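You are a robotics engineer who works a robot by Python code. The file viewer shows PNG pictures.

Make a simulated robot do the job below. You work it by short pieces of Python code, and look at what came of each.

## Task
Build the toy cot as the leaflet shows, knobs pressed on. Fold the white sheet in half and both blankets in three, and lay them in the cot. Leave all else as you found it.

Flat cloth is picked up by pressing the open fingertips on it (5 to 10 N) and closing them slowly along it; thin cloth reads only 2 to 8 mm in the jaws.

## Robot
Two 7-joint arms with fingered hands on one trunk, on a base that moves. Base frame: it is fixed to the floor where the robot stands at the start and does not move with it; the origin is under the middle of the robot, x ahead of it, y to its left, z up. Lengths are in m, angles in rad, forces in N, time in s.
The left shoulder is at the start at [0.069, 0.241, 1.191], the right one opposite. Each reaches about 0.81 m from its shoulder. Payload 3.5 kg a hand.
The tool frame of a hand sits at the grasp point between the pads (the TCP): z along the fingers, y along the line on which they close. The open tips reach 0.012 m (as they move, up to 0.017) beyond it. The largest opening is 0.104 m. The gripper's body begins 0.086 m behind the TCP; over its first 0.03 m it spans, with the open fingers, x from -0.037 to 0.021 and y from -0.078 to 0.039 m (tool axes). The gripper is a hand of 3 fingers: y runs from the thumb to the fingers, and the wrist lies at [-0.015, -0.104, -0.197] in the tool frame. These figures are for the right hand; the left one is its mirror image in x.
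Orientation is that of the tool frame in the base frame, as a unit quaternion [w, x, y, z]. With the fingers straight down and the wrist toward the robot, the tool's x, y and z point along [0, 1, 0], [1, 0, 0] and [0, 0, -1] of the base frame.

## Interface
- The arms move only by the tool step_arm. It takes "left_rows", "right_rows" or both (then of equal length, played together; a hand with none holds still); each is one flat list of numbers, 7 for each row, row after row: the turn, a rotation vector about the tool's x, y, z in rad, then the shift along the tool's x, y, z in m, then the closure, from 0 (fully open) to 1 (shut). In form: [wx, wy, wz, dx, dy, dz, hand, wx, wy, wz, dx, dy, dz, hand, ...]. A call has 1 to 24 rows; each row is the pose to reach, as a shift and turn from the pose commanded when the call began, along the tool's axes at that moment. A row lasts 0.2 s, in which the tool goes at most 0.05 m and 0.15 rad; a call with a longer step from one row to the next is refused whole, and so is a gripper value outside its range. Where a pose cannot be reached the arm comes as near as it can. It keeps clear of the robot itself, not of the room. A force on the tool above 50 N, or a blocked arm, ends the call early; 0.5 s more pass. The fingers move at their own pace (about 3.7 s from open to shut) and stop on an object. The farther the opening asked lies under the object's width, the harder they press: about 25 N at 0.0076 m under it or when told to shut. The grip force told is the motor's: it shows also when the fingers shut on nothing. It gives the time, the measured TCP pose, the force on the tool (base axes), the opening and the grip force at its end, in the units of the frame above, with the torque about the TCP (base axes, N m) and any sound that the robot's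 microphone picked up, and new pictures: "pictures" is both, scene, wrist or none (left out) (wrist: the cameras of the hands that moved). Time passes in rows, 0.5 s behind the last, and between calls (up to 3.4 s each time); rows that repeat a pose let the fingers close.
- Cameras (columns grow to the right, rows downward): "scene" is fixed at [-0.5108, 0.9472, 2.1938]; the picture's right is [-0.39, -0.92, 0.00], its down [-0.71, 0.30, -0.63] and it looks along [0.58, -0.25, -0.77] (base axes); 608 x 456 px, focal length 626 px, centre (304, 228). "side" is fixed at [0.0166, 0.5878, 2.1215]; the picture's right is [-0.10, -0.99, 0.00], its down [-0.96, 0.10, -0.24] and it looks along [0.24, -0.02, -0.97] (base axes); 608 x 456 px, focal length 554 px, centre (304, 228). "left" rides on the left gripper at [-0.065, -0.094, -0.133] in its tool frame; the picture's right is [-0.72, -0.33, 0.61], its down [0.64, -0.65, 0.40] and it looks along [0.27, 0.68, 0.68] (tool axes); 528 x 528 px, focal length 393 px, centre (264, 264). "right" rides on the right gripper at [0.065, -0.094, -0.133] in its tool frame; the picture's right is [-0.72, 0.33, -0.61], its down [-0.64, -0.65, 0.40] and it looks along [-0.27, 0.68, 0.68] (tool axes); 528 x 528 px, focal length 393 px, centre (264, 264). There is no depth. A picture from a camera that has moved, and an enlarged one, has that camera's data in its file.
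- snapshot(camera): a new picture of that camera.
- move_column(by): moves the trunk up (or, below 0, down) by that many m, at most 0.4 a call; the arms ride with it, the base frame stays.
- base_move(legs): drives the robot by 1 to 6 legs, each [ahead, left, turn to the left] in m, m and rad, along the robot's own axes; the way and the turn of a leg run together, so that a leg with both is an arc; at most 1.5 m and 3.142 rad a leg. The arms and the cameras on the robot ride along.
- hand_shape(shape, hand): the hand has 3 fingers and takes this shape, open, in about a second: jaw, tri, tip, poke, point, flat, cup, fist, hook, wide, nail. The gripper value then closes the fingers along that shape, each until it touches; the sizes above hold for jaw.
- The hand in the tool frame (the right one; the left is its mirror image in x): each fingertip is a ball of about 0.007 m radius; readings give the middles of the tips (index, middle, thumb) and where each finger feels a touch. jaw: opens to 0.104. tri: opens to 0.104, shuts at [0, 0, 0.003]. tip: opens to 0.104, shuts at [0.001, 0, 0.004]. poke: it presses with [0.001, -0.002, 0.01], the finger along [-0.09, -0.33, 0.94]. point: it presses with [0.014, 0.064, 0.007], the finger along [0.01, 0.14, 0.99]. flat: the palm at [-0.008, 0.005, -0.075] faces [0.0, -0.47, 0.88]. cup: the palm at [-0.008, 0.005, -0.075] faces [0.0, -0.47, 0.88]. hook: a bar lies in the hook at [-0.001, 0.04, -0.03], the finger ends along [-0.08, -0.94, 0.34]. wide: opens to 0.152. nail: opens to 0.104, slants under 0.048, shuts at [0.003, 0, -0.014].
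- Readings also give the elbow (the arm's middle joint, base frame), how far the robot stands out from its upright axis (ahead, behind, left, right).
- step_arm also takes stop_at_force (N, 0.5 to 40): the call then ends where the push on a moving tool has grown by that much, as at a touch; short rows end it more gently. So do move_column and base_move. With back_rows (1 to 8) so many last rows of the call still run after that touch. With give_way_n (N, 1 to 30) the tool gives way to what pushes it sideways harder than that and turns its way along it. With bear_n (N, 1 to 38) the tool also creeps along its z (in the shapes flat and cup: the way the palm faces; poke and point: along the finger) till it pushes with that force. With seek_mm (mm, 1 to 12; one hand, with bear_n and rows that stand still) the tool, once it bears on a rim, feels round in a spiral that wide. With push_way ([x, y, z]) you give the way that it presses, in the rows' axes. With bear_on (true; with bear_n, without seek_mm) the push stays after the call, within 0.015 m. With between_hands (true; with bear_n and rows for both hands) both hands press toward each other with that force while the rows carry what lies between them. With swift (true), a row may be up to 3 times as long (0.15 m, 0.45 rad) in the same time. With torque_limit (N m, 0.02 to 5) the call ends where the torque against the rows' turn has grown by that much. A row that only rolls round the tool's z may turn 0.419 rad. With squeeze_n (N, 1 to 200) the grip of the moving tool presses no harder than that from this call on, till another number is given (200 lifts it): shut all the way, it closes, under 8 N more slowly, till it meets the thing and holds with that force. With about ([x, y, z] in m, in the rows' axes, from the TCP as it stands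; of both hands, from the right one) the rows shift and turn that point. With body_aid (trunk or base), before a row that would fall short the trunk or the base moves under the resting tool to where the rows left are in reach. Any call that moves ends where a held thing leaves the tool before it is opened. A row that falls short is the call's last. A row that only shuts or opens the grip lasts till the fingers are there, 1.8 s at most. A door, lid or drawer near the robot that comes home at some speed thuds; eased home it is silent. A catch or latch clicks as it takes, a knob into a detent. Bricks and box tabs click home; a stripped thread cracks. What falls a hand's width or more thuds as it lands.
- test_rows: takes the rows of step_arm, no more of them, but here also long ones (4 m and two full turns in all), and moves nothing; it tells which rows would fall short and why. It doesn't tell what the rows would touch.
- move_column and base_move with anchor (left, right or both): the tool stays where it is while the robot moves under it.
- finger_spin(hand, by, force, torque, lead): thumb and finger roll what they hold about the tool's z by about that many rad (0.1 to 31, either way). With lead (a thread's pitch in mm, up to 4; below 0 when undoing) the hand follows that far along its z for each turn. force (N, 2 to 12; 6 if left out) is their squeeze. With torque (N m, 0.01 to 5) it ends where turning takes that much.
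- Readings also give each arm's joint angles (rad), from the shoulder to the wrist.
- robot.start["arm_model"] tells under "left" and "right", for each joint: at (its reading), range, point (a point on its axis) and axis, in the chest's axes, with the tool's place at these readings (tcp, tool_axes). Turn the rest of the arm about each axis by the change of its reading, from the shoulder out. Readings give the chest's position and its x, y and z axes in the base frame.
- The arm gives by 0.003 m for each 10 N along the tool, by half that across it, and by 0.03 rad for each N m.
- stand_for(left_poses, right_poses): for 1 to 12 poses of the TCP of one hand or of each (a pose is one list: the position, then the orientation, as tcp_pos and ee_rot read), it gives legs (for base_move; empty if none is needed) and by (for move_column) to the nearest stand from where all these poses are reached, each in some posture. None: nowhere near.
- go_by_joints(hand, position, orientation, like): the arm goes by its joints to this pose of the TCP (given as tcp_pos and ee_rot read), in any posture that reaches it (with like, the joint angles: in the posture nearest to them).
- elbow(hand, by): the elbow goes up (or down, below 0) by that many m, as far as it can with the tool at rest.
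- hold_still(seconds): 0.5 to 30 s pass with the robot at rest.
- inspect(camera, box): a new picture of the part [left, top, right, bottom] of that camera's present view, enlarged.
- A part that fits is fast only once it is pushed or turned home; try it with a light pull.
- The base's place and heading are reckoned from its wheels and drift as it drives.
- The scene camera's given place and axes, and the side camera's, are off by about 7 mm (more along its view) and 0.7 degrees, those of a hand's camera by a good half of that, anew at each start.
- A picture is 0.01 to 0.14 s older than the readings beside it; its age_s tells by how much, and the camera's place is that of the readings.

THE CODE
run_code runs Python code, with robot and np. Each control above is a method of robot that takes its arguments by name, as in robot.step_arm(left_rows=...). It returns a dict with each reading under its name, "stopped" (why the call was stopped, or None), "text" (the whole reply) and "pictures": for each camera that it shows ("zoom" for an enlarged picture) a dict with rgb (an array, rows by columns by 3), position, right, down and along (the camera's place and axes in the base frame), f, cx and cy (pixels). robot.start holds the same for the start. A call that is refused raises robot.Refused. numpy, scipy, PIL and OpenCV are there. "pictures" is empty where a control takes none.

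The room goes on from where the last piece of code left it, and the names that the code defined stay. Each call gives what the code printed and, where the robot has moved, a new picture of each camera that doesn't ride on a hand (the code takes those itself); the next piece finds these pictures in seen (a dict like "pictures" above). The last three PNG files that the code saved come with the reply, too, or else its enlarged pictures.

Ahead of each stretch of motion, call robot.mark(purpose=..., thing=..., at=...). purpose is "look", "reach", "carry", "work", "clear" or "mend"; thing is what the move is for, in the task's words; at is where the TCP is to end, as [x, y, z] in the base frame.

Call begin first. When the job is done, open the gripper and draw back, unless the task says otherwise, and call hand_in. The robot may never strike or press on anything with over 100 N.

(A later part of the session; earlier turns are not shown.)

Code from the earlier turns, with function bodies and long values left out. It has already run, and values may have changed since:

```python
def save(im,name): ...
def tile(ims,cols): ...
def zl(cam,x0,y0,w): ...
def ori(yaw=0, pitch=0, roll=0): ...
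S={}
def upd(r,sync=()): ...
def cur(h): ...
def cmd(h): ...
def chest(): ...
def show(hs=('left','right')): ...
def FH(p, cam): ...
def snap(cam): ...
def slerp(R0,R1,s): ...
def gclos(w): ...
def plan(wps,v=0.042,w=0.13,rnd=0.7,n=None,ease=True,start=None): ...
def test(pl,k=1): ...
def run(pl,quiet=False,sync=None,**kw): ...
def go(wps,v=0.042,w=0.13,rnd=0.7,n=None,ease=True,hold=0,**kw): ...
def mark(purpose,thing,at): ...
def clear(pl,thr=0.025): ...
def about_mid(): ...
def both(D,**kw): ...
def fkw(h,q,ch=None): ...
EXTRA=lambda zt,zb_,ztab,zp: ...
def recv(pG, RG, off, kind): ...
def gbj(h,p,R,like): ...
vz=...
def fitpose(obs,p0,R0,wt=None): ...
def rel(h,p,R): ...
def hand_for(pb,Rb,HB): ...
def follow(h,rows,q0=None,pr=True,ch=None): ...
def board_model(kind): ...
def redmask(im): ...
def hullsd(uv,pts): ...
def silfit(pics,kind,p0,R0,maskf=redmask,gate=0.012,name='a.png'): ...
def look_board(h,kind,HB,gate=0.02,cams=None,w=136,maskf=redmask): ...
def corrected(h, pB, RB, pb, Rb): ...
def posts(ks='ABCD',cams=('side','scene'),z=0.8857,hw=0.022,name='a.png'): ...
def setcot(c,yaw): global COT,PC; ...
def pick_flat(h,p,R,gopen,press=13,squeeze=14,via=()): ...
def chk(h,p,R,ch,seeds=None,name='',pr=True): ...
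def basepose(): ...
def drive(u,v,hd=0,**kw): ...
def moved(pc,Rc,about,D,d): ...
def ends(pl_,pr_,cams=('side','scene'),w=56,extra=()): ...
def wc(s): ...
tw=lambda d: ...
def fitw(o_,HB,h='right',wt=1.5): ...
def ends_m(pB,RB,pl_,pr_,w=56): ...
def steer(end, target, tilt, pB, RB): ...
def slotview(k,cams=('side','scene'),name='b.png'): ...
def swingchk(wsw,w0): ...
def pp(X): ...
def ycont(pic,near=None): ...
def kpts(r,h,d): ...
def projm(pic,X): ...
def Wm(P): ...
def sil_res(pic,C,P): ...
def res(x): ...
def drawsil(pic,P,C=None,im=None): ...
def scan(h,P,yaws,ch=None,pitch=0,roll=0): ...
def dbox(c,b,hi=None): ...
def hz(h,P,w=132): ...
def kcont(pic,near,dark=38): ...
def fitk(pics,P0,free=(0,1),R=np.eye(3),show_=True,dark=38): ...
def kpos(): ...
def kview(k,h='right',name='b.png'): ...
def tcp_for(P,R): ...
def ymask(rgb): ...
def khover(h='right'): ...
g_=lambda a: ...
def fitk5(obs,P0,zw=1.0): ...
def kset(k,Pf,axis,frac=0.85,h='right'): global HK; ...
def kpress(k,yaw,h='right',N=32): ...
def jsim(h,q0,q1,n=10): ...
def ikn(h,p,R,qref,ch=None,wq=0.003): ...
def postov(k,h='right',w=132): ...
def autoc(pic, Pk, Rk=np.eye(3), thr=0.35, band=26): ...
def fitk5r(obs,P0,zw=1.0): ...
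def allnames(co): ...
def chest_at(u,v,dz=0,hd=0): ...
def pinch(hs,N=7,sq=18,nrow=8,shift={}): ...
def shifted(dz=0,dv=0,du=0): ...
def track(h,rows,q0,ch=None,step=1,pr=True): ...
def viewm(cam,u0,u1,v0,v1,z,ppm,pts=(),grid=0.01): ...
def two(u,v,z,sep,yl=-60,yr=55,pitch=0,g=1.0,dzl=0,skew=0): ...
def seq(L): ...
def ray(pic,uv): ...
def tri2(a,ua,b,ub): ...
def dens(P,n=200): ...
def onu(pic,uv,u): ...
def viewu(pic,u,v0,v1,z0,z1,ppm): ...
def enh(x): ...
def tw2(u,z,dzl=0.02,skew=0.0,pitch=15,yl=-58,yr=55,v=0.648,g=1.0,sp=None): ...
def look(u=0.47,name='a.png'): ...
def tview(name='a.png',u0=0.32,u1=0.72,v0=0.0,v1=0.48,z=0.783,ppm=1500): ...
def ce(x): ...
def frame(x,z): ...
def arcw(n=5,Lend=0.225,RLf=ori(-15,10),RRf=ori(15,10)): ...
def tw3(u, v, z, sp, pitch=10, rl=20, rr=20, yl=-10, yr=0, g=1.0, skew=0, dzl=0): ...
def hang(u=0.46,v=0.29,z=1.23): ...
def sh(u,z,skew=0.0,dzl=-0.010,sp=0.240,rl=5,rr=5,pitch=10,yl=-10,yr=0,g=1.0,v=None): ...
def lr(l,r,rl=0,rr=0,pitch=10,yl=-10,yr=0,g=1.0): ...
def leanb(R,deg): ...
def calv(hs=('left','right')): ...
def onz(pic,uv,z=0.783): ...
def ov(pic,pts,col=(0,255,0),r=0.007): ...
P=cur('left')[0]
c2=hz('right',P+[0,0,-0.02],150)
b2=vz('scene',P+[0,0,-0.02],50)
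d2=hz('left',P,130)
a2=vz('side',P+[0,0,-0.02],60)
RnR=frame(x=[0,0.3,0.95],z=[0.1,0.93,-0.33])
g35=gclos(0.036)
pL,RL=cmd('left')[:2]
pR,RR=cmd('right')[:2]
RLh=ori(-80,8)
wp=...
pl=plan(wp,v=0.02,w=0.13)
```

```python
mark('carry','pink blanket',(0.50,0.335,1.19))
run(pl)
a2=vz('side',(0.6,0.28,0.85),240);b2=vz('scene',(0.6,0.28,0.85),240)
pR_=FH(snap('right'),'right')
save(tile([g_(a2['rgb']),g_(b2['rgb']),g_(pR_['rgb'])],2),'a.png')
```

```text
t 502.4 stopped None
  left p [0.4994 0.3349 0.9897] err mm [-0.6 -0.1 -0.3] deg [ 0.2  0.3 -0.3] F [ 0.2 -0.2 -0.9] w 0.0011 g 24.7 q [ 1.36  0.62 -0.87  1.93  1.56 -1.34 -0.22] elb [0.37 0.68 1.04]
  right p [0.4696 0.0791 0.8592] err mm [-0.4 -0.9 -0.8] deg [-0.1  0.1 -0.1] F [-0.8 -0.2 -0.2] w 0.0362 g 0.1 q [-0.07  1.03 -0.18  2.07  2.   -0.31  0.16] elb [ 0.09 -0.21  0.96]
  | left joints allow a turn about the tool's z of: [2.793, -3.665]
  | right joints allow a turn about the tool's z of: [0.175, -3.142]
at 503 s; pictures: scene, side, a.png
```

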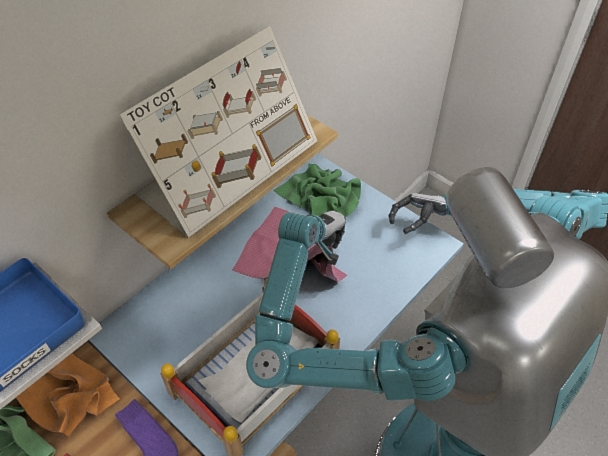

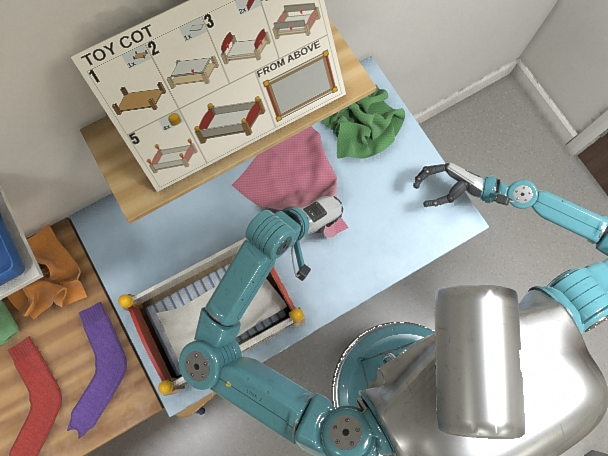

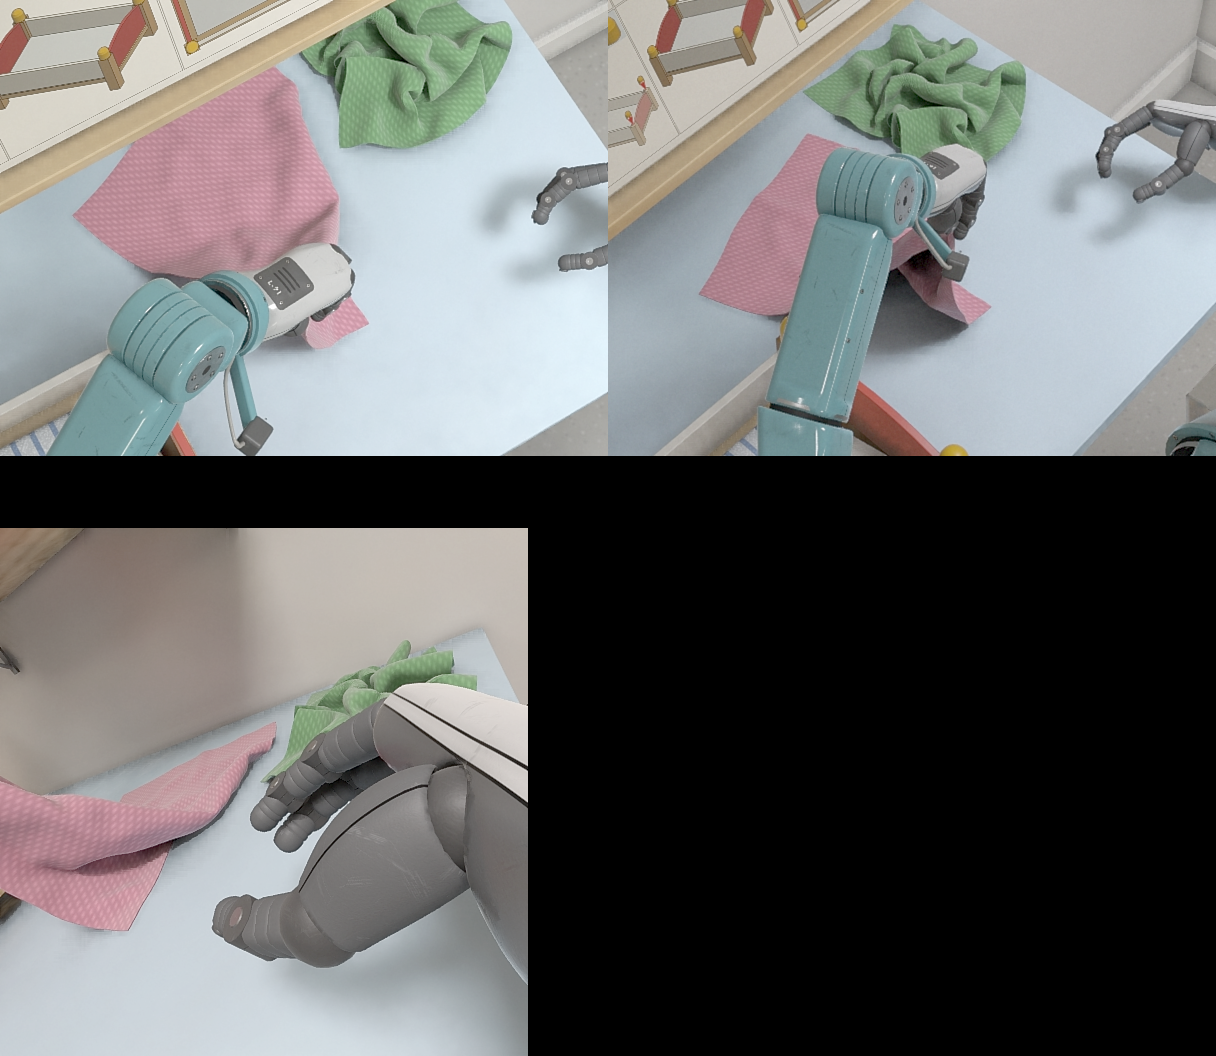

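```python
pa=onz(b2,(699-608,293));pb=onz(b2,(808-608,134));print(pa,pb,np.linalg.norm(pa-pb),onz(a2,(73,215)),onz(a2,(369,323)))
r=robot.move_column(by=0.12);upd(r,('left','right'));show()
a2=vz('side',(0.55,0.28,0.88),200);b2=vz('scene',(0.55,0.28,0.88),200)
pR_=FH(snap('right'),'right');pL_=FH(snap('left'),'left')
save(tile([g_(a2['rgb']),g_(b2['rgb']),g_(pL_['rgb']),g_(pR_['rgb'])],2),'a.png')
```

```text
[0.7494 0.4603 0.783 ] [0.82   0.2147 0.783 ] 0.2554920103918486 [0.749  0.4603 0.783 ] [0.5022 0.2609 0.783 ]
t 508.0 stopped None
  left p [0.5007 0.3349 1.1093] err mm [0. 0. 0.] deg [0. 0. 0.] F [-0.1 -0.3 -1.5] w 0.0013 g 25.3 q [ 1.2   0.51 -0.76  1.76  1.5  -1.43 -0.33] elb [0.34 0.65 1.14]
  right p [0.4708 0.0799 0.9791] err mm [0. 0. 0.] deg [0. 0. 0.] F [-1.7 -0.3  0.1] w 0.0362 g 0.0 q [-0.04  0.78 -0.09  1.95  1.72 -0.57  0.32] elb [ 0.07 -0.17  1.03]
at 508 s; pictures: scene, side, a.png
```

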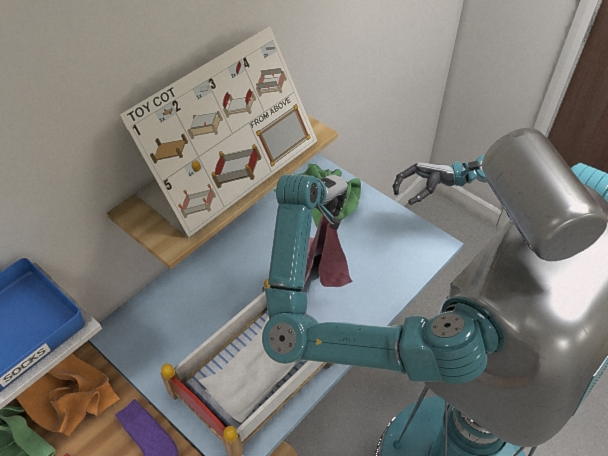

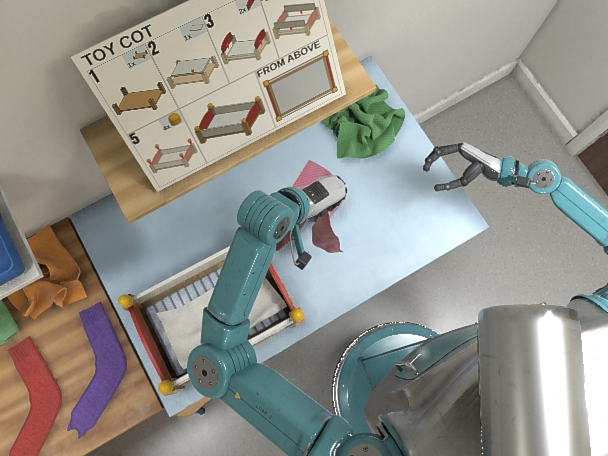

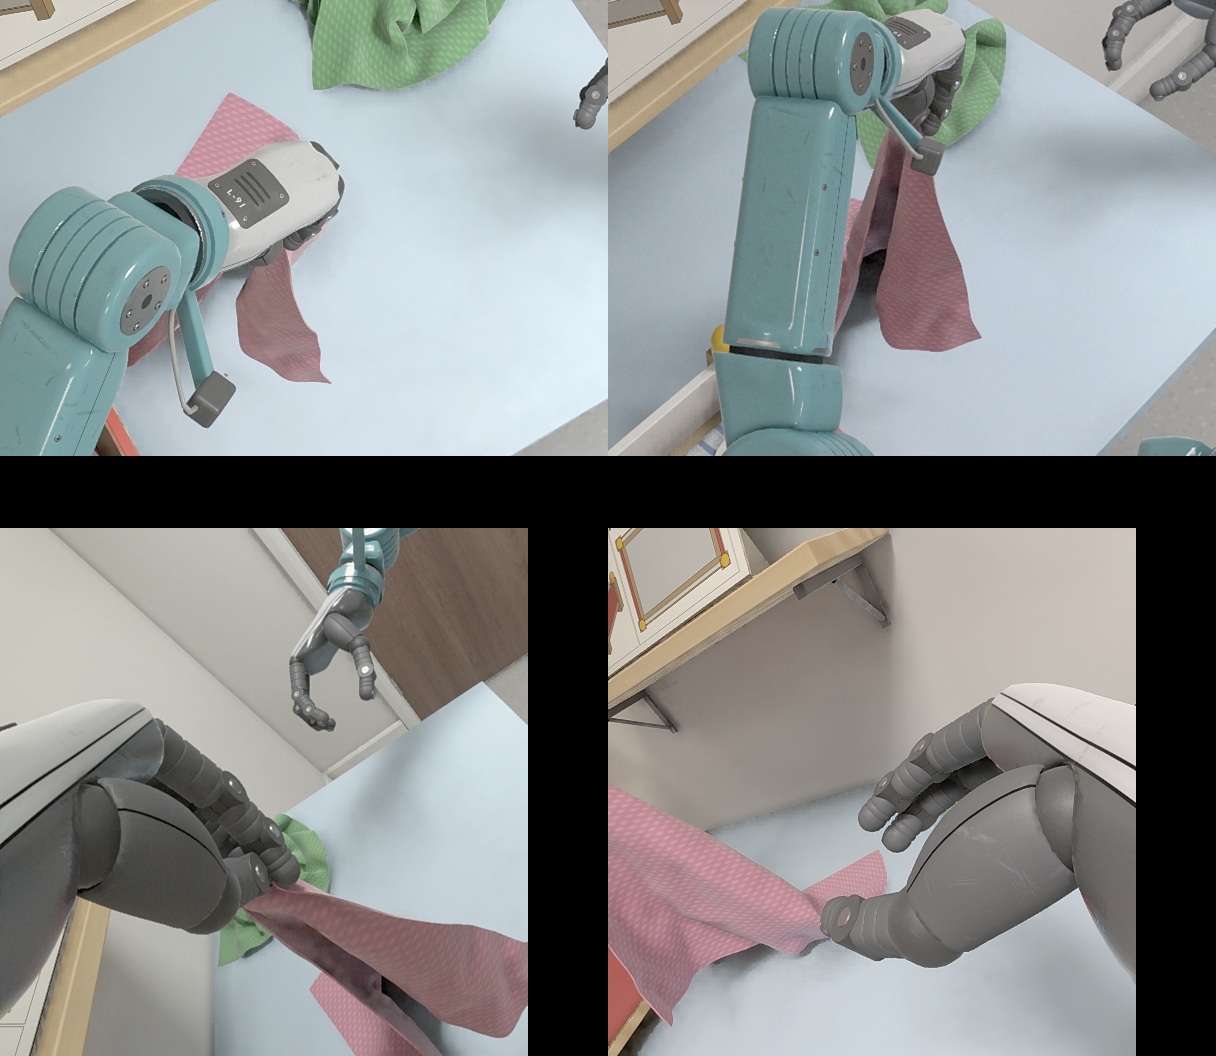

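```python
C0,_=tri2(a2,(331,383),b2,(981-608,338));print(C0,_)
a2=vz('side',C0+[0.01,0.02,0.02],80);b2=vz('scene',C0+[0.01,0.02,0.02],80)
c2=hz('right',C0+[0.01,0.02,0.02],176)
save(tile([g_(a2['rgb']),g_(b2['rgb']),g_(c2['rgb'])],2),'a.png')
```

```text
[0.437  0.3254 0.8754] 0.0009957619591715314
at 510 s; pictures: a.png
```

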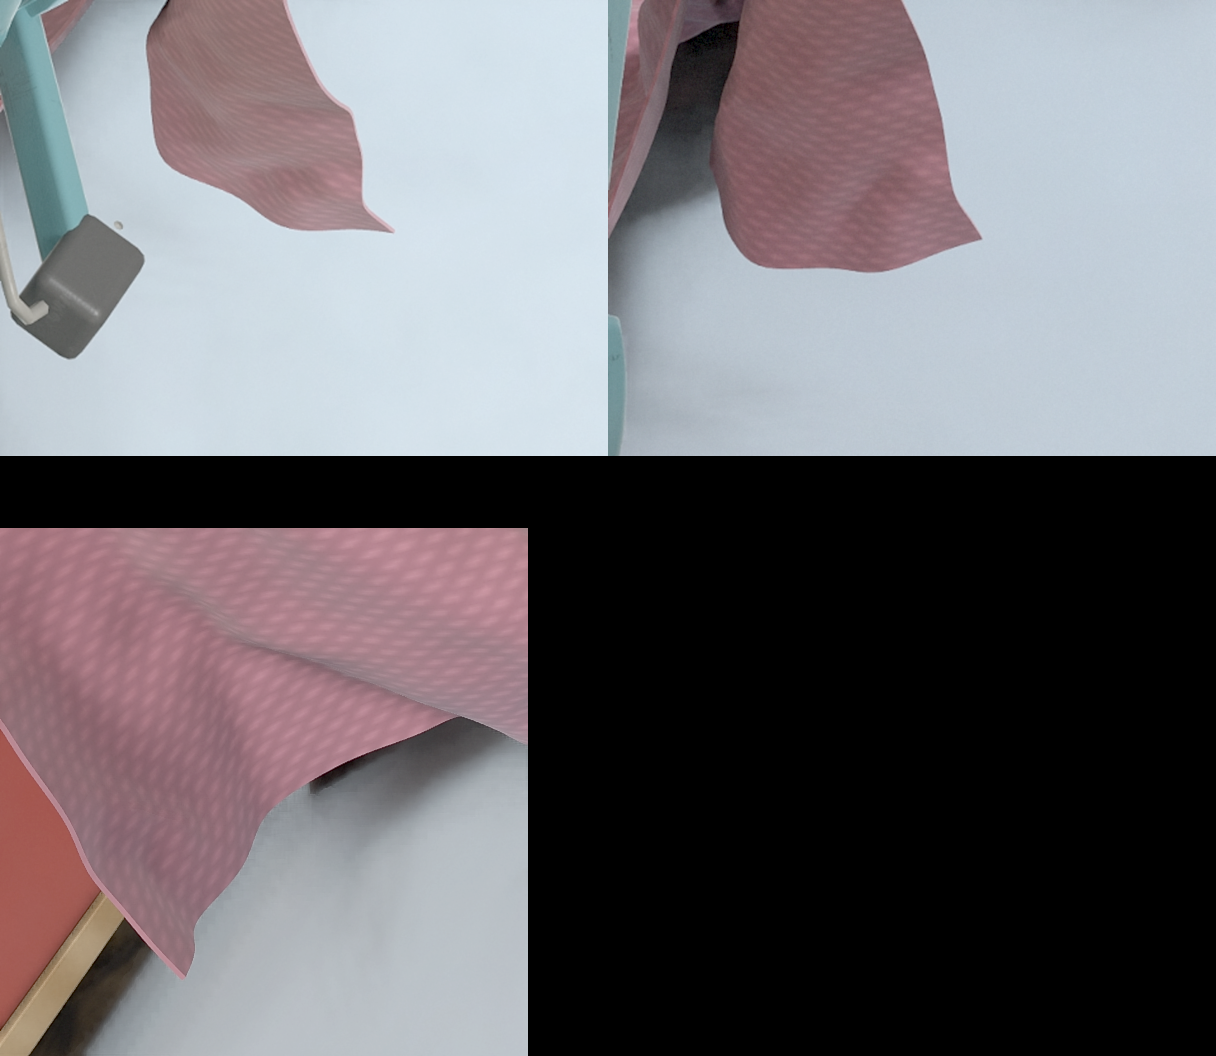

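```python
PT={}
for nm,ua,ub,uc in [('C',(394,232),(982-608,239),(184,979-528)),('T1',(364,205),(953-608,192),(92,875-528)),('T2',(351,110),(938-608,110),(0,715-528)),('B1',(296,230),(875-608,272),(245,858-528)),('B2',(165,163),(757-608,265),(460,716-528))]:
    r1,r2,r3=tri2(a2,ua,b2,ub),tri2(a2,ua,c2,uc),tri2(b2,ub,c2,uc)
    print(nm,r1,r2,r3);PT[nm]=r2[0]
```

```text
C (array([0.4378, 0.3187, 0.8708]), np.float64(6.0998651450677414e-05)) (array([0.4379, 0.3186, 0.8705]), np.float64(5.416005055528679e-05)) (array([0.4379, 0.3185, 0.8705]), np.float64(3.508024650249572e-05))
T1 (array([0.4454, 0.3271, 0.8998]), np.float64(0.0001366115112094021)) (array([0.4457, 0.3277, 0.9053]), np.float64(0.0023993726739682465)) (array([0.4457, 0.3291, 0.904 ]), np.float64(0.0034941368614034335))
T2 (array([0.4662, 0.3166, 0.917 ]), np.float64(0.007089413358205361)) (array([0.4625, 0.3249, 0.9534]), np.float64(0.001124820413992131)) (array([0.4573, 0.331 , 0.9483]), np.float64(0.013830463255324861))
B1 (array([0.4583, 0.344 , 0.8578]), np.float64(0.006627832468991526)) (array([0.465 , 0.3403, 0.8602]), np.float64(0.020101651613980108)) (array([0.4695, 0.343 , 0.8564]), np.float64(0.014463936974415462))
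B2 (array([0.4958, 0.3654, 0.8494]), np.float64(0.0005994724924597454)) (array([0.5289, 0.35  , 0.8084]), np.float64(0.05415863101342223)) (array([0.5334, 0.3375, 0.81  ]), np.float64(0.03850670060749883))
at 510 s; pictures: none, as the robot has not moved
```

```python
def mkR(y,z):
    z=np.array(z,float);z/=np.linalg.norm(z);y=np.array(y,float);y-=z*(y@z);y/=np.linalg.norm(y);return np.c_[np.cross(y,z),y,z]
Rg=mkR((0.89,-0.45,0),(0.42,0.84,-0.33));zz=Rg[:,2]
G0=PT['C']+0.016*np.array([0.6,0.7,-0.35])+0.02*np.array([0.22,0.26,0.94]);Pg=G0-0.003*zz;print(G0,Rg)
wp={'right':[(Pg-0.11*zz+[0.01,0,0],slerp(RnR,Rg,0.8),g35),(Pg-0.04*zz,Rg,g35),(Pg,Rg,g35)]}
pl=plan(wp,v=0.03,w=0.12);print(len(pl['right']));test(pl);clear(pl,0.04)
track('right',pl['right'],S['right_joint angles'],chest(),step=3)
```

```text
[0.4519 0.335  0.8837] [[ 0.1496  0.8942  0.4219]
 [ 0.2958 -0.4477  0.8438]
 [ 0.9435 -0.0014 -0.3315]]
12
test: every row is in reach
right fingertips at the last pose, as now bent (base frame): [[0.287, 0.496, 0.889], [0.287, 0.49, 0.873], [0.236, 0.495, 0.883]]
rows 12 close: {}
0 [0.468 0.088 0.976] e 0.0 [-0.05  0.78 -0.12  1.97  1.67 -0.53  0.37] elb [ 0.07 -0.17  1.03] m 0.54 4
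3 [0.443 0.159 0.951] e 0.0001 [-0.18  0.46 -0.15  2.14  1.01 -0.53  0.73] elb [ 0.03 -0.09  0.98] m 0.38 4
6 [0.42  0.231 0.924] e 0.0 [-0.32  0.07 -0.23  2.16  0.59 -0.52  0.73] elb [-0.02  0.03  0.96] m 0.36 4
9 [0.437 0.304 0.896] e 0.0 [-0.32 -0.21 -0.31  1.95  0.37 -0.39  0.65] elb [-0.01  0.12  0.97] m 0.19 2
11 [0.451 0.332 0.885] e 0.0 [-0.27 -0.29 -0.33  1.83  0.32 -0.33  0.63] elb [0.   0.14 0.97] m 0.11 2
at 510 s; pictures: scene, side
```

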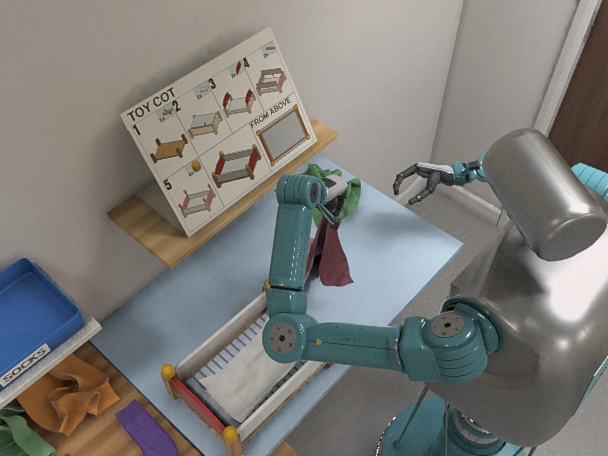

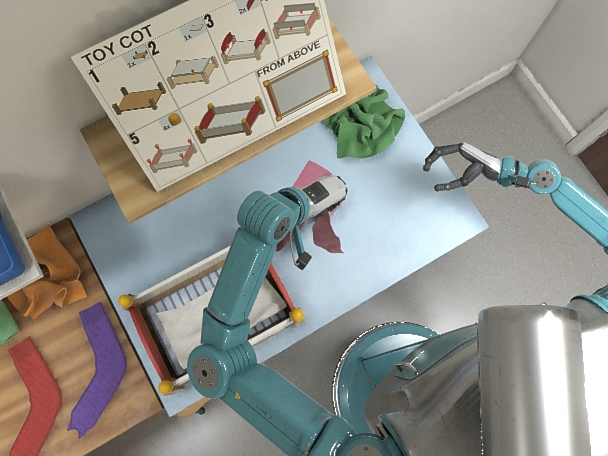

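```python
Rg=mkR((0.95,-0.31,0),(0.26,0.82,-0.5));zz=Rg[:,2];Pg=G0-0.003*zz
wp={'right':[(Pg-0.11*zz+[0.01,0,0],slerp(RnR,Rg,0.8),g35),(Pg-0.034*zz,Rg,g35)]}
pl=plan(wp,v=0.03,w=0.12);print(len(pl['right']));t_=test(pl);clear(pl,0.04)
track('right',list(pl['right'])+[(Pg,Rg,1)],S['right_joint angles'],chest(),step=3)
if t_.startswith('every'):
    mark('reach','pink blanket',Pg)
    run(pl)
    a2=vz('side',G0,80);b2=vz('scene',G0,80);c2=hz('right',G0,220)
    save(tile([ov(a2,[G0],r=0.003),ov(b2,[G0],r=0.003),ov(c2,[G0],r=0.003)],2),'a.png')
```

```text
10
test: every row is in reach
right fingertips at the last pose, as now bent (base frame): [[0.29, 0.472, 0.905], [0.291, 0.463, 0.89], [0.24, 0.462, 0.901]]
rows 10 close: {}
0 [0.469 0.089 0.977] e 0.0 [-0.04  0.78 -0.12  1.97  1.66 -0.54  0.38] elb [ 0.07 -0.17  1.03] m 0.54 4
3 [0.45  0.169 0.958] e 0.0001 [-0.09  0.48 -0.18  2.16  0.9  -0.66  0.83] elb [ 0.05 -0.09  0.97] m 0.35 4
6 [0.435 0.249 0.934] e 0.0 [-0.16  0.12 -0.31  2.19  0.39 -0.77  0.9 ] elb [0.03 0.02 0.95] m 0.32 4
9 [0.442 0.305 0.902] e 0.0 [-0.16 -0.07 -0.4   2.04  0.16 -0.7   0.88] elb [0.03 0.08 0.95] m 0.33 2
10 [0.451 0.333 0.885] e 0.0 [-0.14 -0.14 -0.42  1.91  0.11 -0.63  0.87] elb [0.04 0.1  0.95] m 0.26 2
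t 511.9 stopped None
  right p [0.4409 0.3048 0.9026] err mm [-1.4  0.3  0.4] deg [-0.4  0.1  0.1] F [-1.7 -0.3  0.6] w 0.0362 g 0.0 q [-0.05  0.14 -0.57  2.04 -0.01 -0.69  1.28] elb [0.06 0.02 0.94]
  | right joints allow a turn about the tool's z of: [0.175, -5.411]
at 512 s; pictures: scene, side, a.png
```

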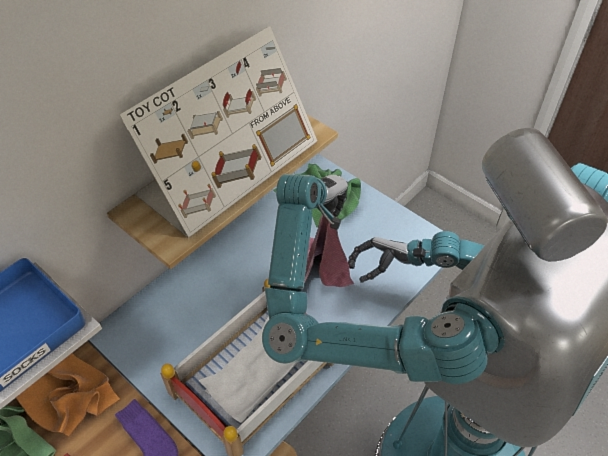

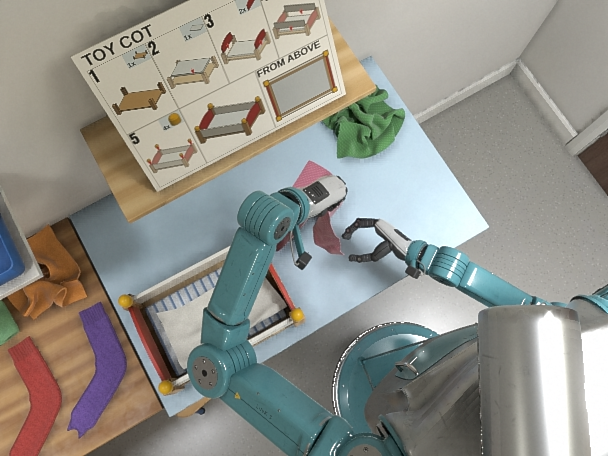

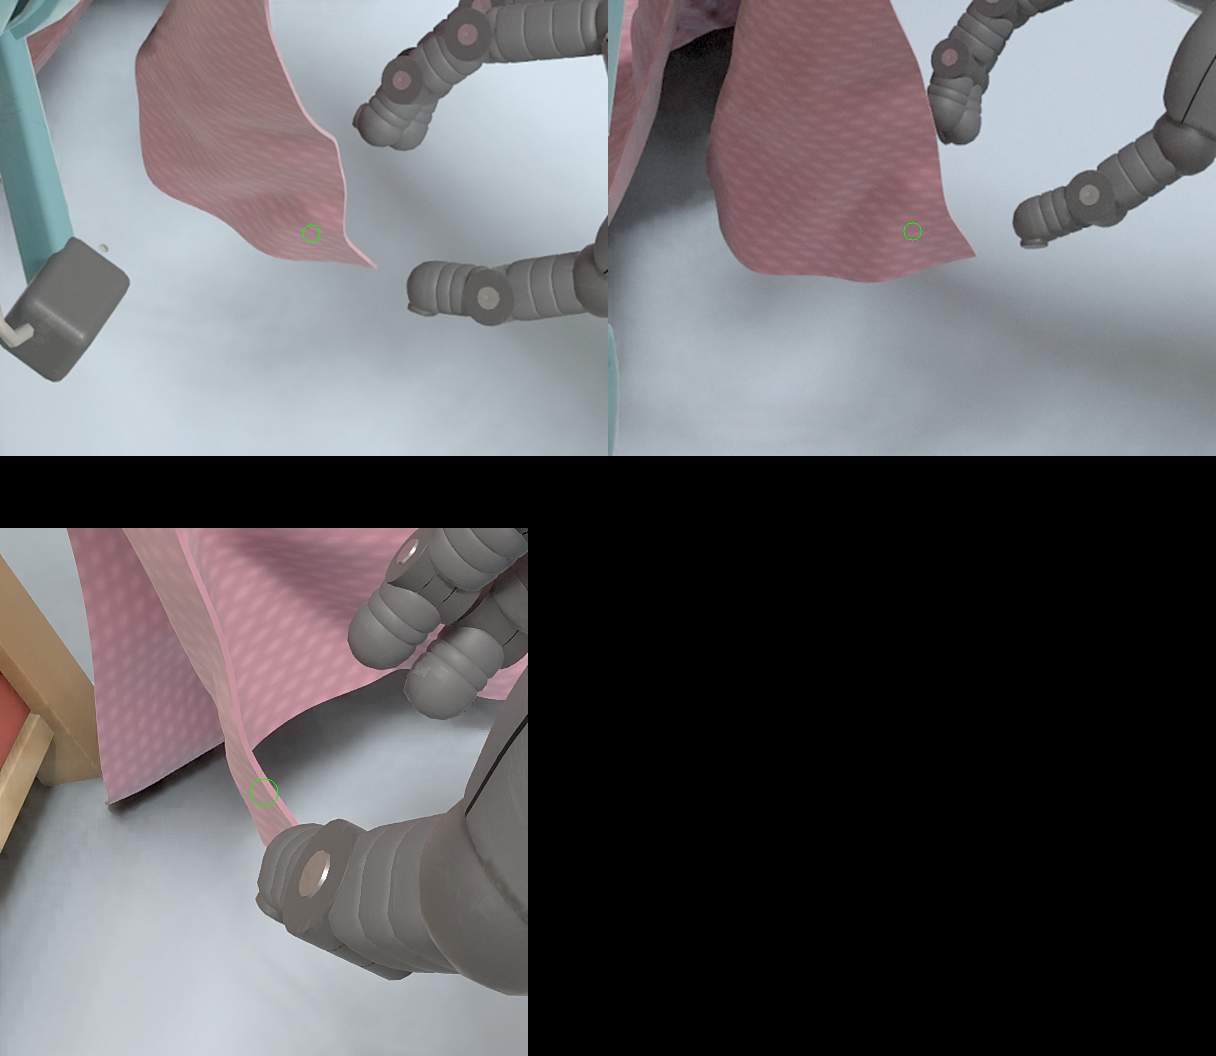

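```python
Pg2=Pg+0.003*zz+np.array([0.001,0,0.001])
pl=plan({'right':[(Pg2,Rg,g35)]},v=0.012)
n0=len(pl['right']);pl['right']=list(pl['right'])+[(Pg2,Rg,g35+(1-g35)*(i+1)/5) for i in range(5)]+[(Pg2,Rg,1.0)]*3
print(test(pl))
run(pl,squeeze_n=25)
a2=vz('side',G0,80);b2=vz('scene',G0,80);c2=hz('right',G0,220)
save(tile([g_(a2['rgb']),g_(b2['rgb']),g_(c2['rgb'])],2),'a.png');print(np.array(S['right_fingertips']))
```

```text
test: every row is in reach
right fingertips at the last pose, as now bent (base frame): [[0.287, 0.504, 0.887], [0.288, 0.495, 0.873], [0.237, 0.494, 0.883]]
every row is in reach
right fingertips at the last pose, as now bent (base frame): [[0.287, 0.504, 0.887], [0.288, 0.495, 0.873], [0.237, 0.494, 0.883]]
t 517.0 stopped None
  right p [0.4512 0.3352 0.8844] err mm [-1.7  0.1 -0.2] deg [-0.4  0.1  0.2] F [-1.5 -0.5  1.2] w 0.0 g 25.4 q [-0.    0.08 -0.62  1.91 -0.1  -0.63  1.34] elb [0.07 0.04 0.94]
  | left_mean force: [0.4, -0.2, -0.75]
  | right_mean force: [-1.25, -0.87, 0.72]
  | right joints allow a turn about the tool's z of: [0.175, -5.585]
[[ 0.0062  0.0018  0.0039]
 [-0.0108  0.0027  0.0052]
 [-0.0015 -0.0054  0.0033]]
at 517 s; pictures: scene, side, a.png
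```

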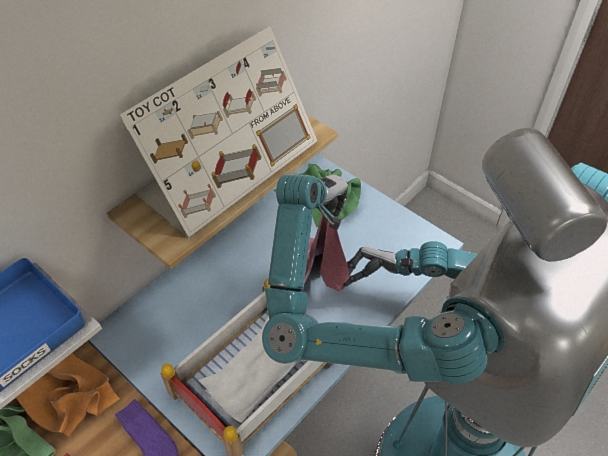

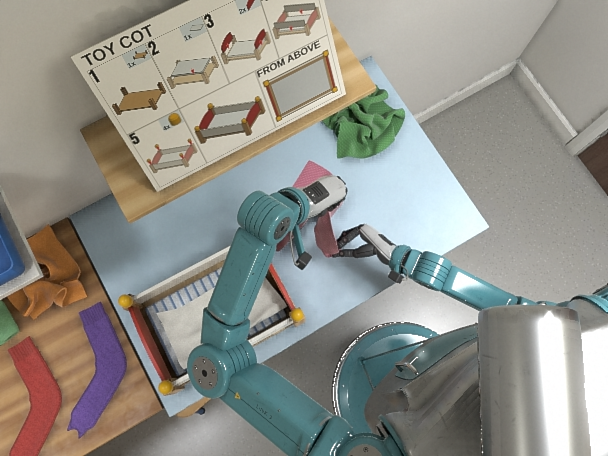

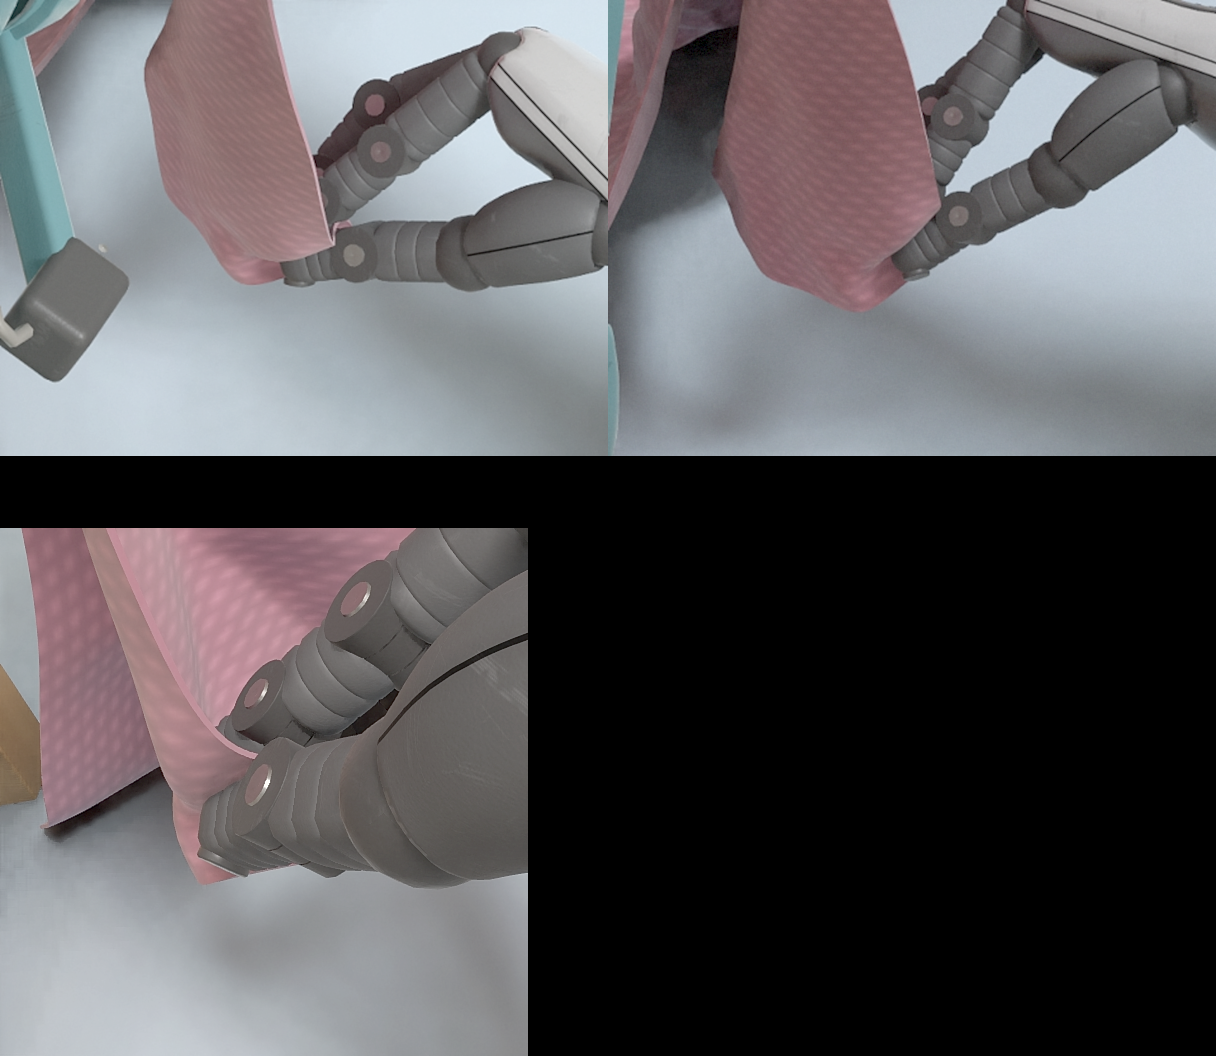

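```python
def arcw2(m1,RLf,RRf,Lend,n=5,dip=0.008,bow=0.0):
    pL,RL=cmd('left')[:2];pR,RR=cmd('right')[:2]
    d0=pL-pR;m0=(pL+pR)/2;L0=np.linalg.norm(d0);d1=np.array([0,1.,0]);m1=np.array(m1,float)
    a0=d0/L0;ang=np.arccos(a0@d1);wl=[];wr=[]
    for k in range(1,n+1):
        s=k/n
        d=(np.sin((1-s)*ang)*a0+np.sin(s*ang)*d1)/np.sin(ang)
        L=Lend+(L0-Lend)*(1-s)**3-dip*np.sin(np.pi*s)
        m=m0+(m1-m0)*s+np.array([bow*np.sin(np.pi*s),0,0])
        wl.append((m+d*L/2,slerp(RL,RLf,s),1.0));wr.append((m-d*L/2,slerp(RR,RRf,s),1.0))
    return {'left':wl,'right':wr}
w_=tw3(0.49,0.28,1.19,0.222,rl=10,rr=10,yl=-30,yr=10)
wp=arcw2((0.49,0.28,1.19),w_['left'][1],w_['right'][1],0.222,bow=0.01)
pl=plan(wp,v=0.026,w=0.11);print(len(pl['left']));test(pl);clear(pl,0.04)
for h in pl: track(h,pl[h],S[h+'_joint angles'],chest(),step=3)
```

```text
16
test: every row is in reach
left fingertips at the last pose, as now bent (base frame): [[0.271, 0.557, 1.191], [0.287, 0.57, 1.186], [0.279, 0.568, 1.192]]
right fingertips at the last pose, as now bent (base frame): [[0.364, 0.368, 1.188], [0.374, 0.355, 1.184], [0.362, 0.357, 1.185]]
rows 16 close: {}
0 [0.501 0.338 1.113] e 0.0 [ 1.21  0.51 -0.75  1.77  1.49 -1.43 -0.31] elb [0.34 0.65 1.14] m 0.58 6
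3 [0.507 0.361 1.142] e 0.0 [ 1.23  0.58 -0.7   1.83  1.47 -1.43 -0.12] elb [0.33 0.67 1.15] m 0.57 6
6 [0.509 0.379 1.163] e 0.0 [ 1.25  0.63 -0.67  1.89  1.41 -1.44  0.09] elb [0.33 0.69 1.16] m 0.56 6
9 [0.505 0.39  1.177] e 0.0 [ 1.26  0.68 -0.65  1.98  1.34 -1.46  0.31] elb [0.32 0.7  1.17] m 0.54 4
12 [0.498 0.393 1.186] e 0.0 [ 1.28  0.69 -0.65  2.07  1.26 -1.51  0.55] elb [0.32 0.7  1.17] m 0.45 4
15 [0.49  0.391 1.19 ] e 0.0 [ 1.3   0.69 -0.66  2.13  1.19 -1.57  0.74] elb [0.32 0.7  1.18] m 0.38 4
0 [0.454 0.329 0.891] e 0.0 [ 0.01  0.09 -0.62  1.93 -0.08 -0.67  1.33] elb [0.08 0.03 0.94] m 0.49 2
3 [0.465 0.283 0.943] e 0.0 [ 0.17  0.24 -0.61  2.15  0.07 -1.    1.23] elb [ 0.12 -0.01  0.95] m 0.37 4
6 [0.475 0.242 1.003] e 0.0 [ 0.38  0.34 -0.57  2.29  0.25 -1.33  1.13] elb [ 0.18 -0.04  0.97] m 0.23 4
9 [0.482 0.208 1.068] e 0.0 [ 0.65  0.38 -0.52  2.34  0.45 -1.63  1.04] elb [ 0.25 -0.06  1.01] m 0.18 4
12 [0.487 0.183 1.137] e 0.0 [ 0.94  0.37 -0.48  2.3   0.64 -1.88  0.95] elb [ 0.31 -0.06  1.07] m 0.13 6
15 [0.49  0.169 1.19 ] e 0.0 [ 1.19  0.4  -0.52  2.21  0.79 -1.99  0.91] elb [ 0.34 -0.06  1.14] m 0.02 6
at 517 s; pictures: scene, side
```

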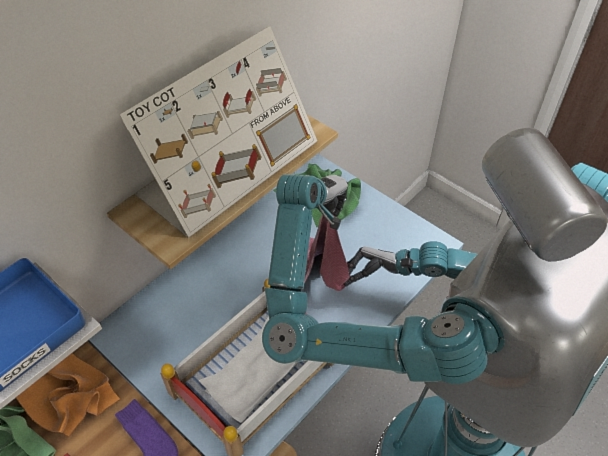

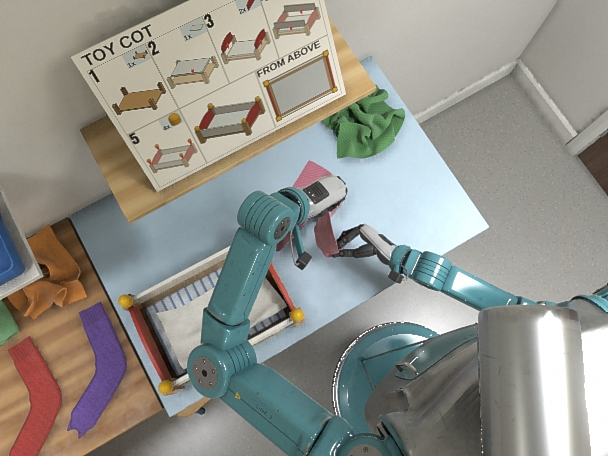

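```python
w_=tw3(0.49,0.28,1.155,0.224,rl=10,rr=10,yl=-30,yr=10,pitch=14)
wp=arcw2((0.49,0.28,1.155),w_['left'][1],w_['right'][1],0.224,bow=0.01)
pl=plan(wp,v=0.024,w=0.11);t_=test(pl)
if t_.startswith('every'):
    mark('work','pink blanket',w_['left'][0])
    run(pl)
    def hang(u=0.46,v=0.29,z=1.23,L=0.42):
        cl=FH(zl('left',0,0,528),'left');cr=FH(zl('right',0,0,528),'right')
        A=viewu(cl,u,v-0.19,v+0.19,z-L,z+0.04,1300);B=viewu(cr,u,v-0.19,v+0.19,z-L,z+0.04,1300)
        a3=vz('side',(u,v,z-0.17),180);b3=vz('scene',(u,v,z-0.17),220)
        save(tile([A,B],2),'a.png');save(tile([g_(a3['rgb']),g_(b3['rgb'])],2),'b.png');save(tile([g_(cl['rgb']),g_(cr['rgb'])],2),'c.png')
        return cl,cr,a3,b3
    cl,cr,a3,b3=hang(0.49,0.28,1.155)
```

```text
test: every row is in reach
left fingertips at the last pose, as now bent (base frame): [[0.271, 0.558, 1.156], [0.287, 0.571, 1.152], [0.278, 0.569, 1.157]]
right fingertips at the last pose, as now bent (base frame): [[0.364, 0.367, 1.153], [0.375, 0.354, 1.149], [0.362, 0.356, 1.15]]
t 520.7 stopped None
  left p [0.4898 0.3919 1.1554] err mm [-0.2 -0.1  0.4] deg [ 0.4  0.  -0.4] F [-0.8 -1.8 -1.4] w 0.0012 g 24.9 q [ 1.14  0.73 -0.64  2.23  1.07 -1.47  0.73] elb [0.3  0.71 1.15]
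  right p [0.4891 0.1689 1.1549] err mm [-0.9  0.9 -0.1] deg [-0.1  0.1  0.2] F [-0.2  2.6 -0.1] w 0.0 g 24.2 q [ 1.1   0.52 -0.62  2.31  0.73 -1.83  0.98] elb [ 0.32 -0.1   1.12]
  | left joints allow a turn about the tool's z of: [3.665, -2.269]
  | right joints allow a turn about the tool's z of: [1.745, -4.014]
at 521 s; pictures: scene, side, a.png, b.png, c.png
```

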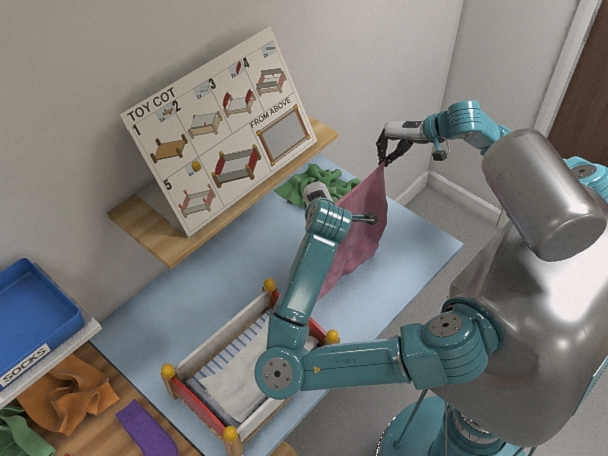

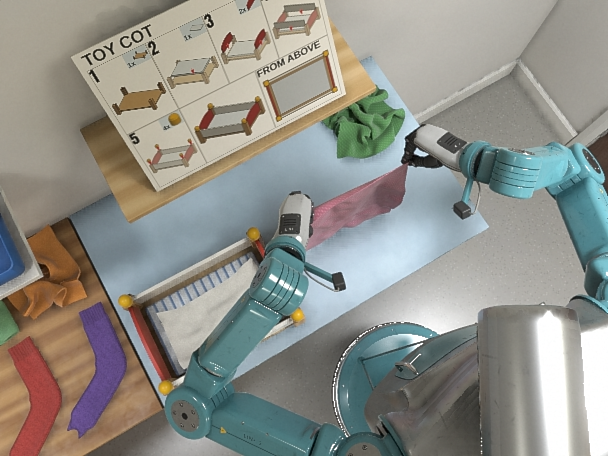

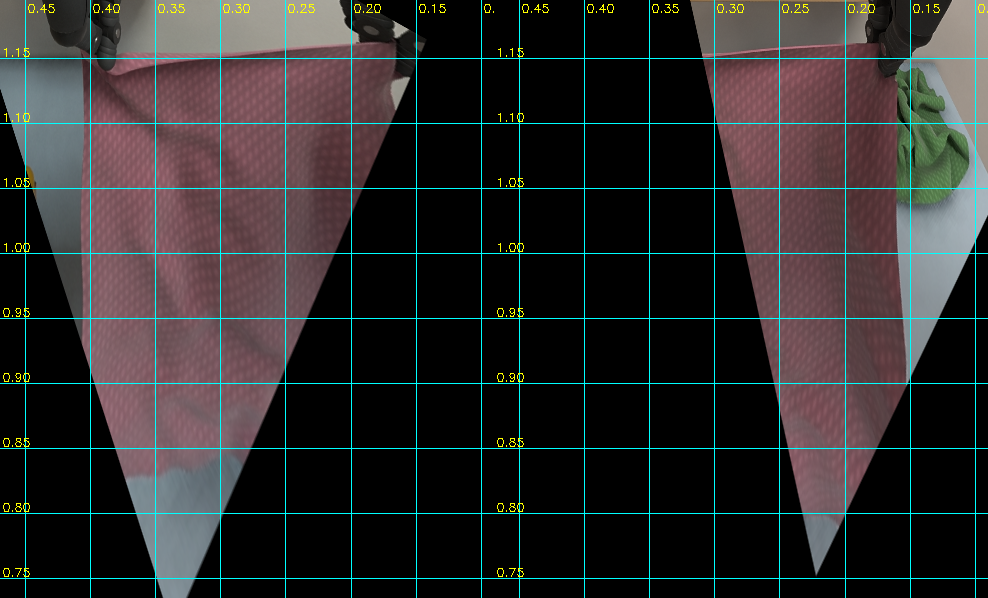

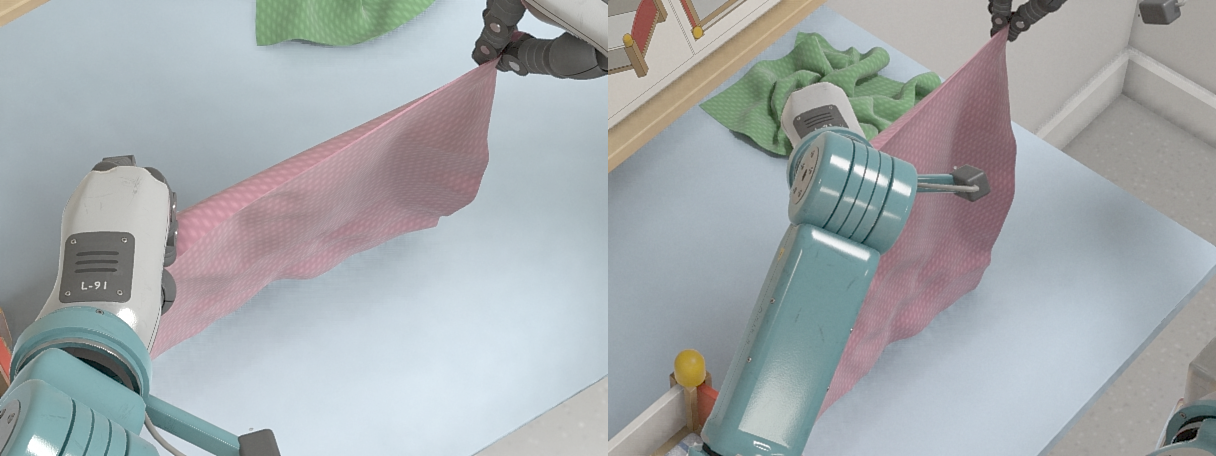

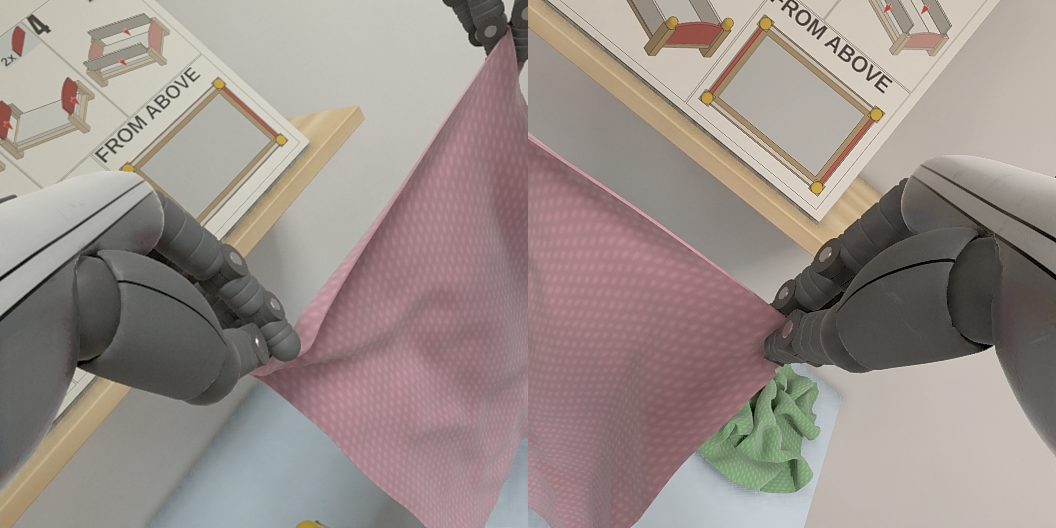

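```python
w_=tw3(0.485,0.28,1.165,0.218,rl=8,rr=8,yl=-30,yr=10,pitch=14)
mark('carry','pink blanket',w_['left'][0]+[0,0,0.14])
go(seq([w_]),n=3)
r=robot.move_column(by=0.14);upd(r,('left','right'));show()
cl,cr,a3,b3=hang(0.485,0.28,1.305)
```

```text
t 521.8 stopped None
  left p [0.4845 0.3891 1.1657] err mm [-0.5  0.1  0.7] deg [ 0.2 -0.1 -0.4] F [-0.5  0.  -0.9] w 0.0008 g 25.2 q [ 1.19  0.72 -0.66  2.25  1.06 -1.52  0.75] elb [0.31 0.71 1.15]
  right p [0.4838 0.1716 1.1649] err mm [-1.2  0.6 -0.1] deg [-0.1 -0.1  0.2] F [-0.4  0.7 -0.2] w 0.0 g 25.0 q [ 1.2   0.56 -0.71  2.32  0.77 -1.83  1.05] elb [ 0.32 -0.1   1.14]
  | left joints allow a turn about the tool's z of: [3.665, -2.793]
  | right joints allow a turn about the tool's z of: [1.745, -4.014]
t 524.1 stopped None
  left p [0.4852 0.3894 1.3055] err mm [0. 0. 0.] deg [0. 0. 0.] F [-0.5 -0.4 -1.1] w 0.0008 g 25.2 q [ 1.11  0.67 -0.64  2.15  1.04 -1.51  0.67] elb [0.29 0.69 1.29]
  right p [0.4845 0.1721 1.3051] err mm [0. 0. 0.] deg [0. 0. 0.] F [-1.1  0.8  0.4] w 0.0 g 25.1 q [ 1.07  0.46 -0.62  2.22  0.69 -1.84  0.91] elb [ 0.3  -0.08  1.26]
at 524 s; pictures: scene, side, a.png, b.png, c.png
```

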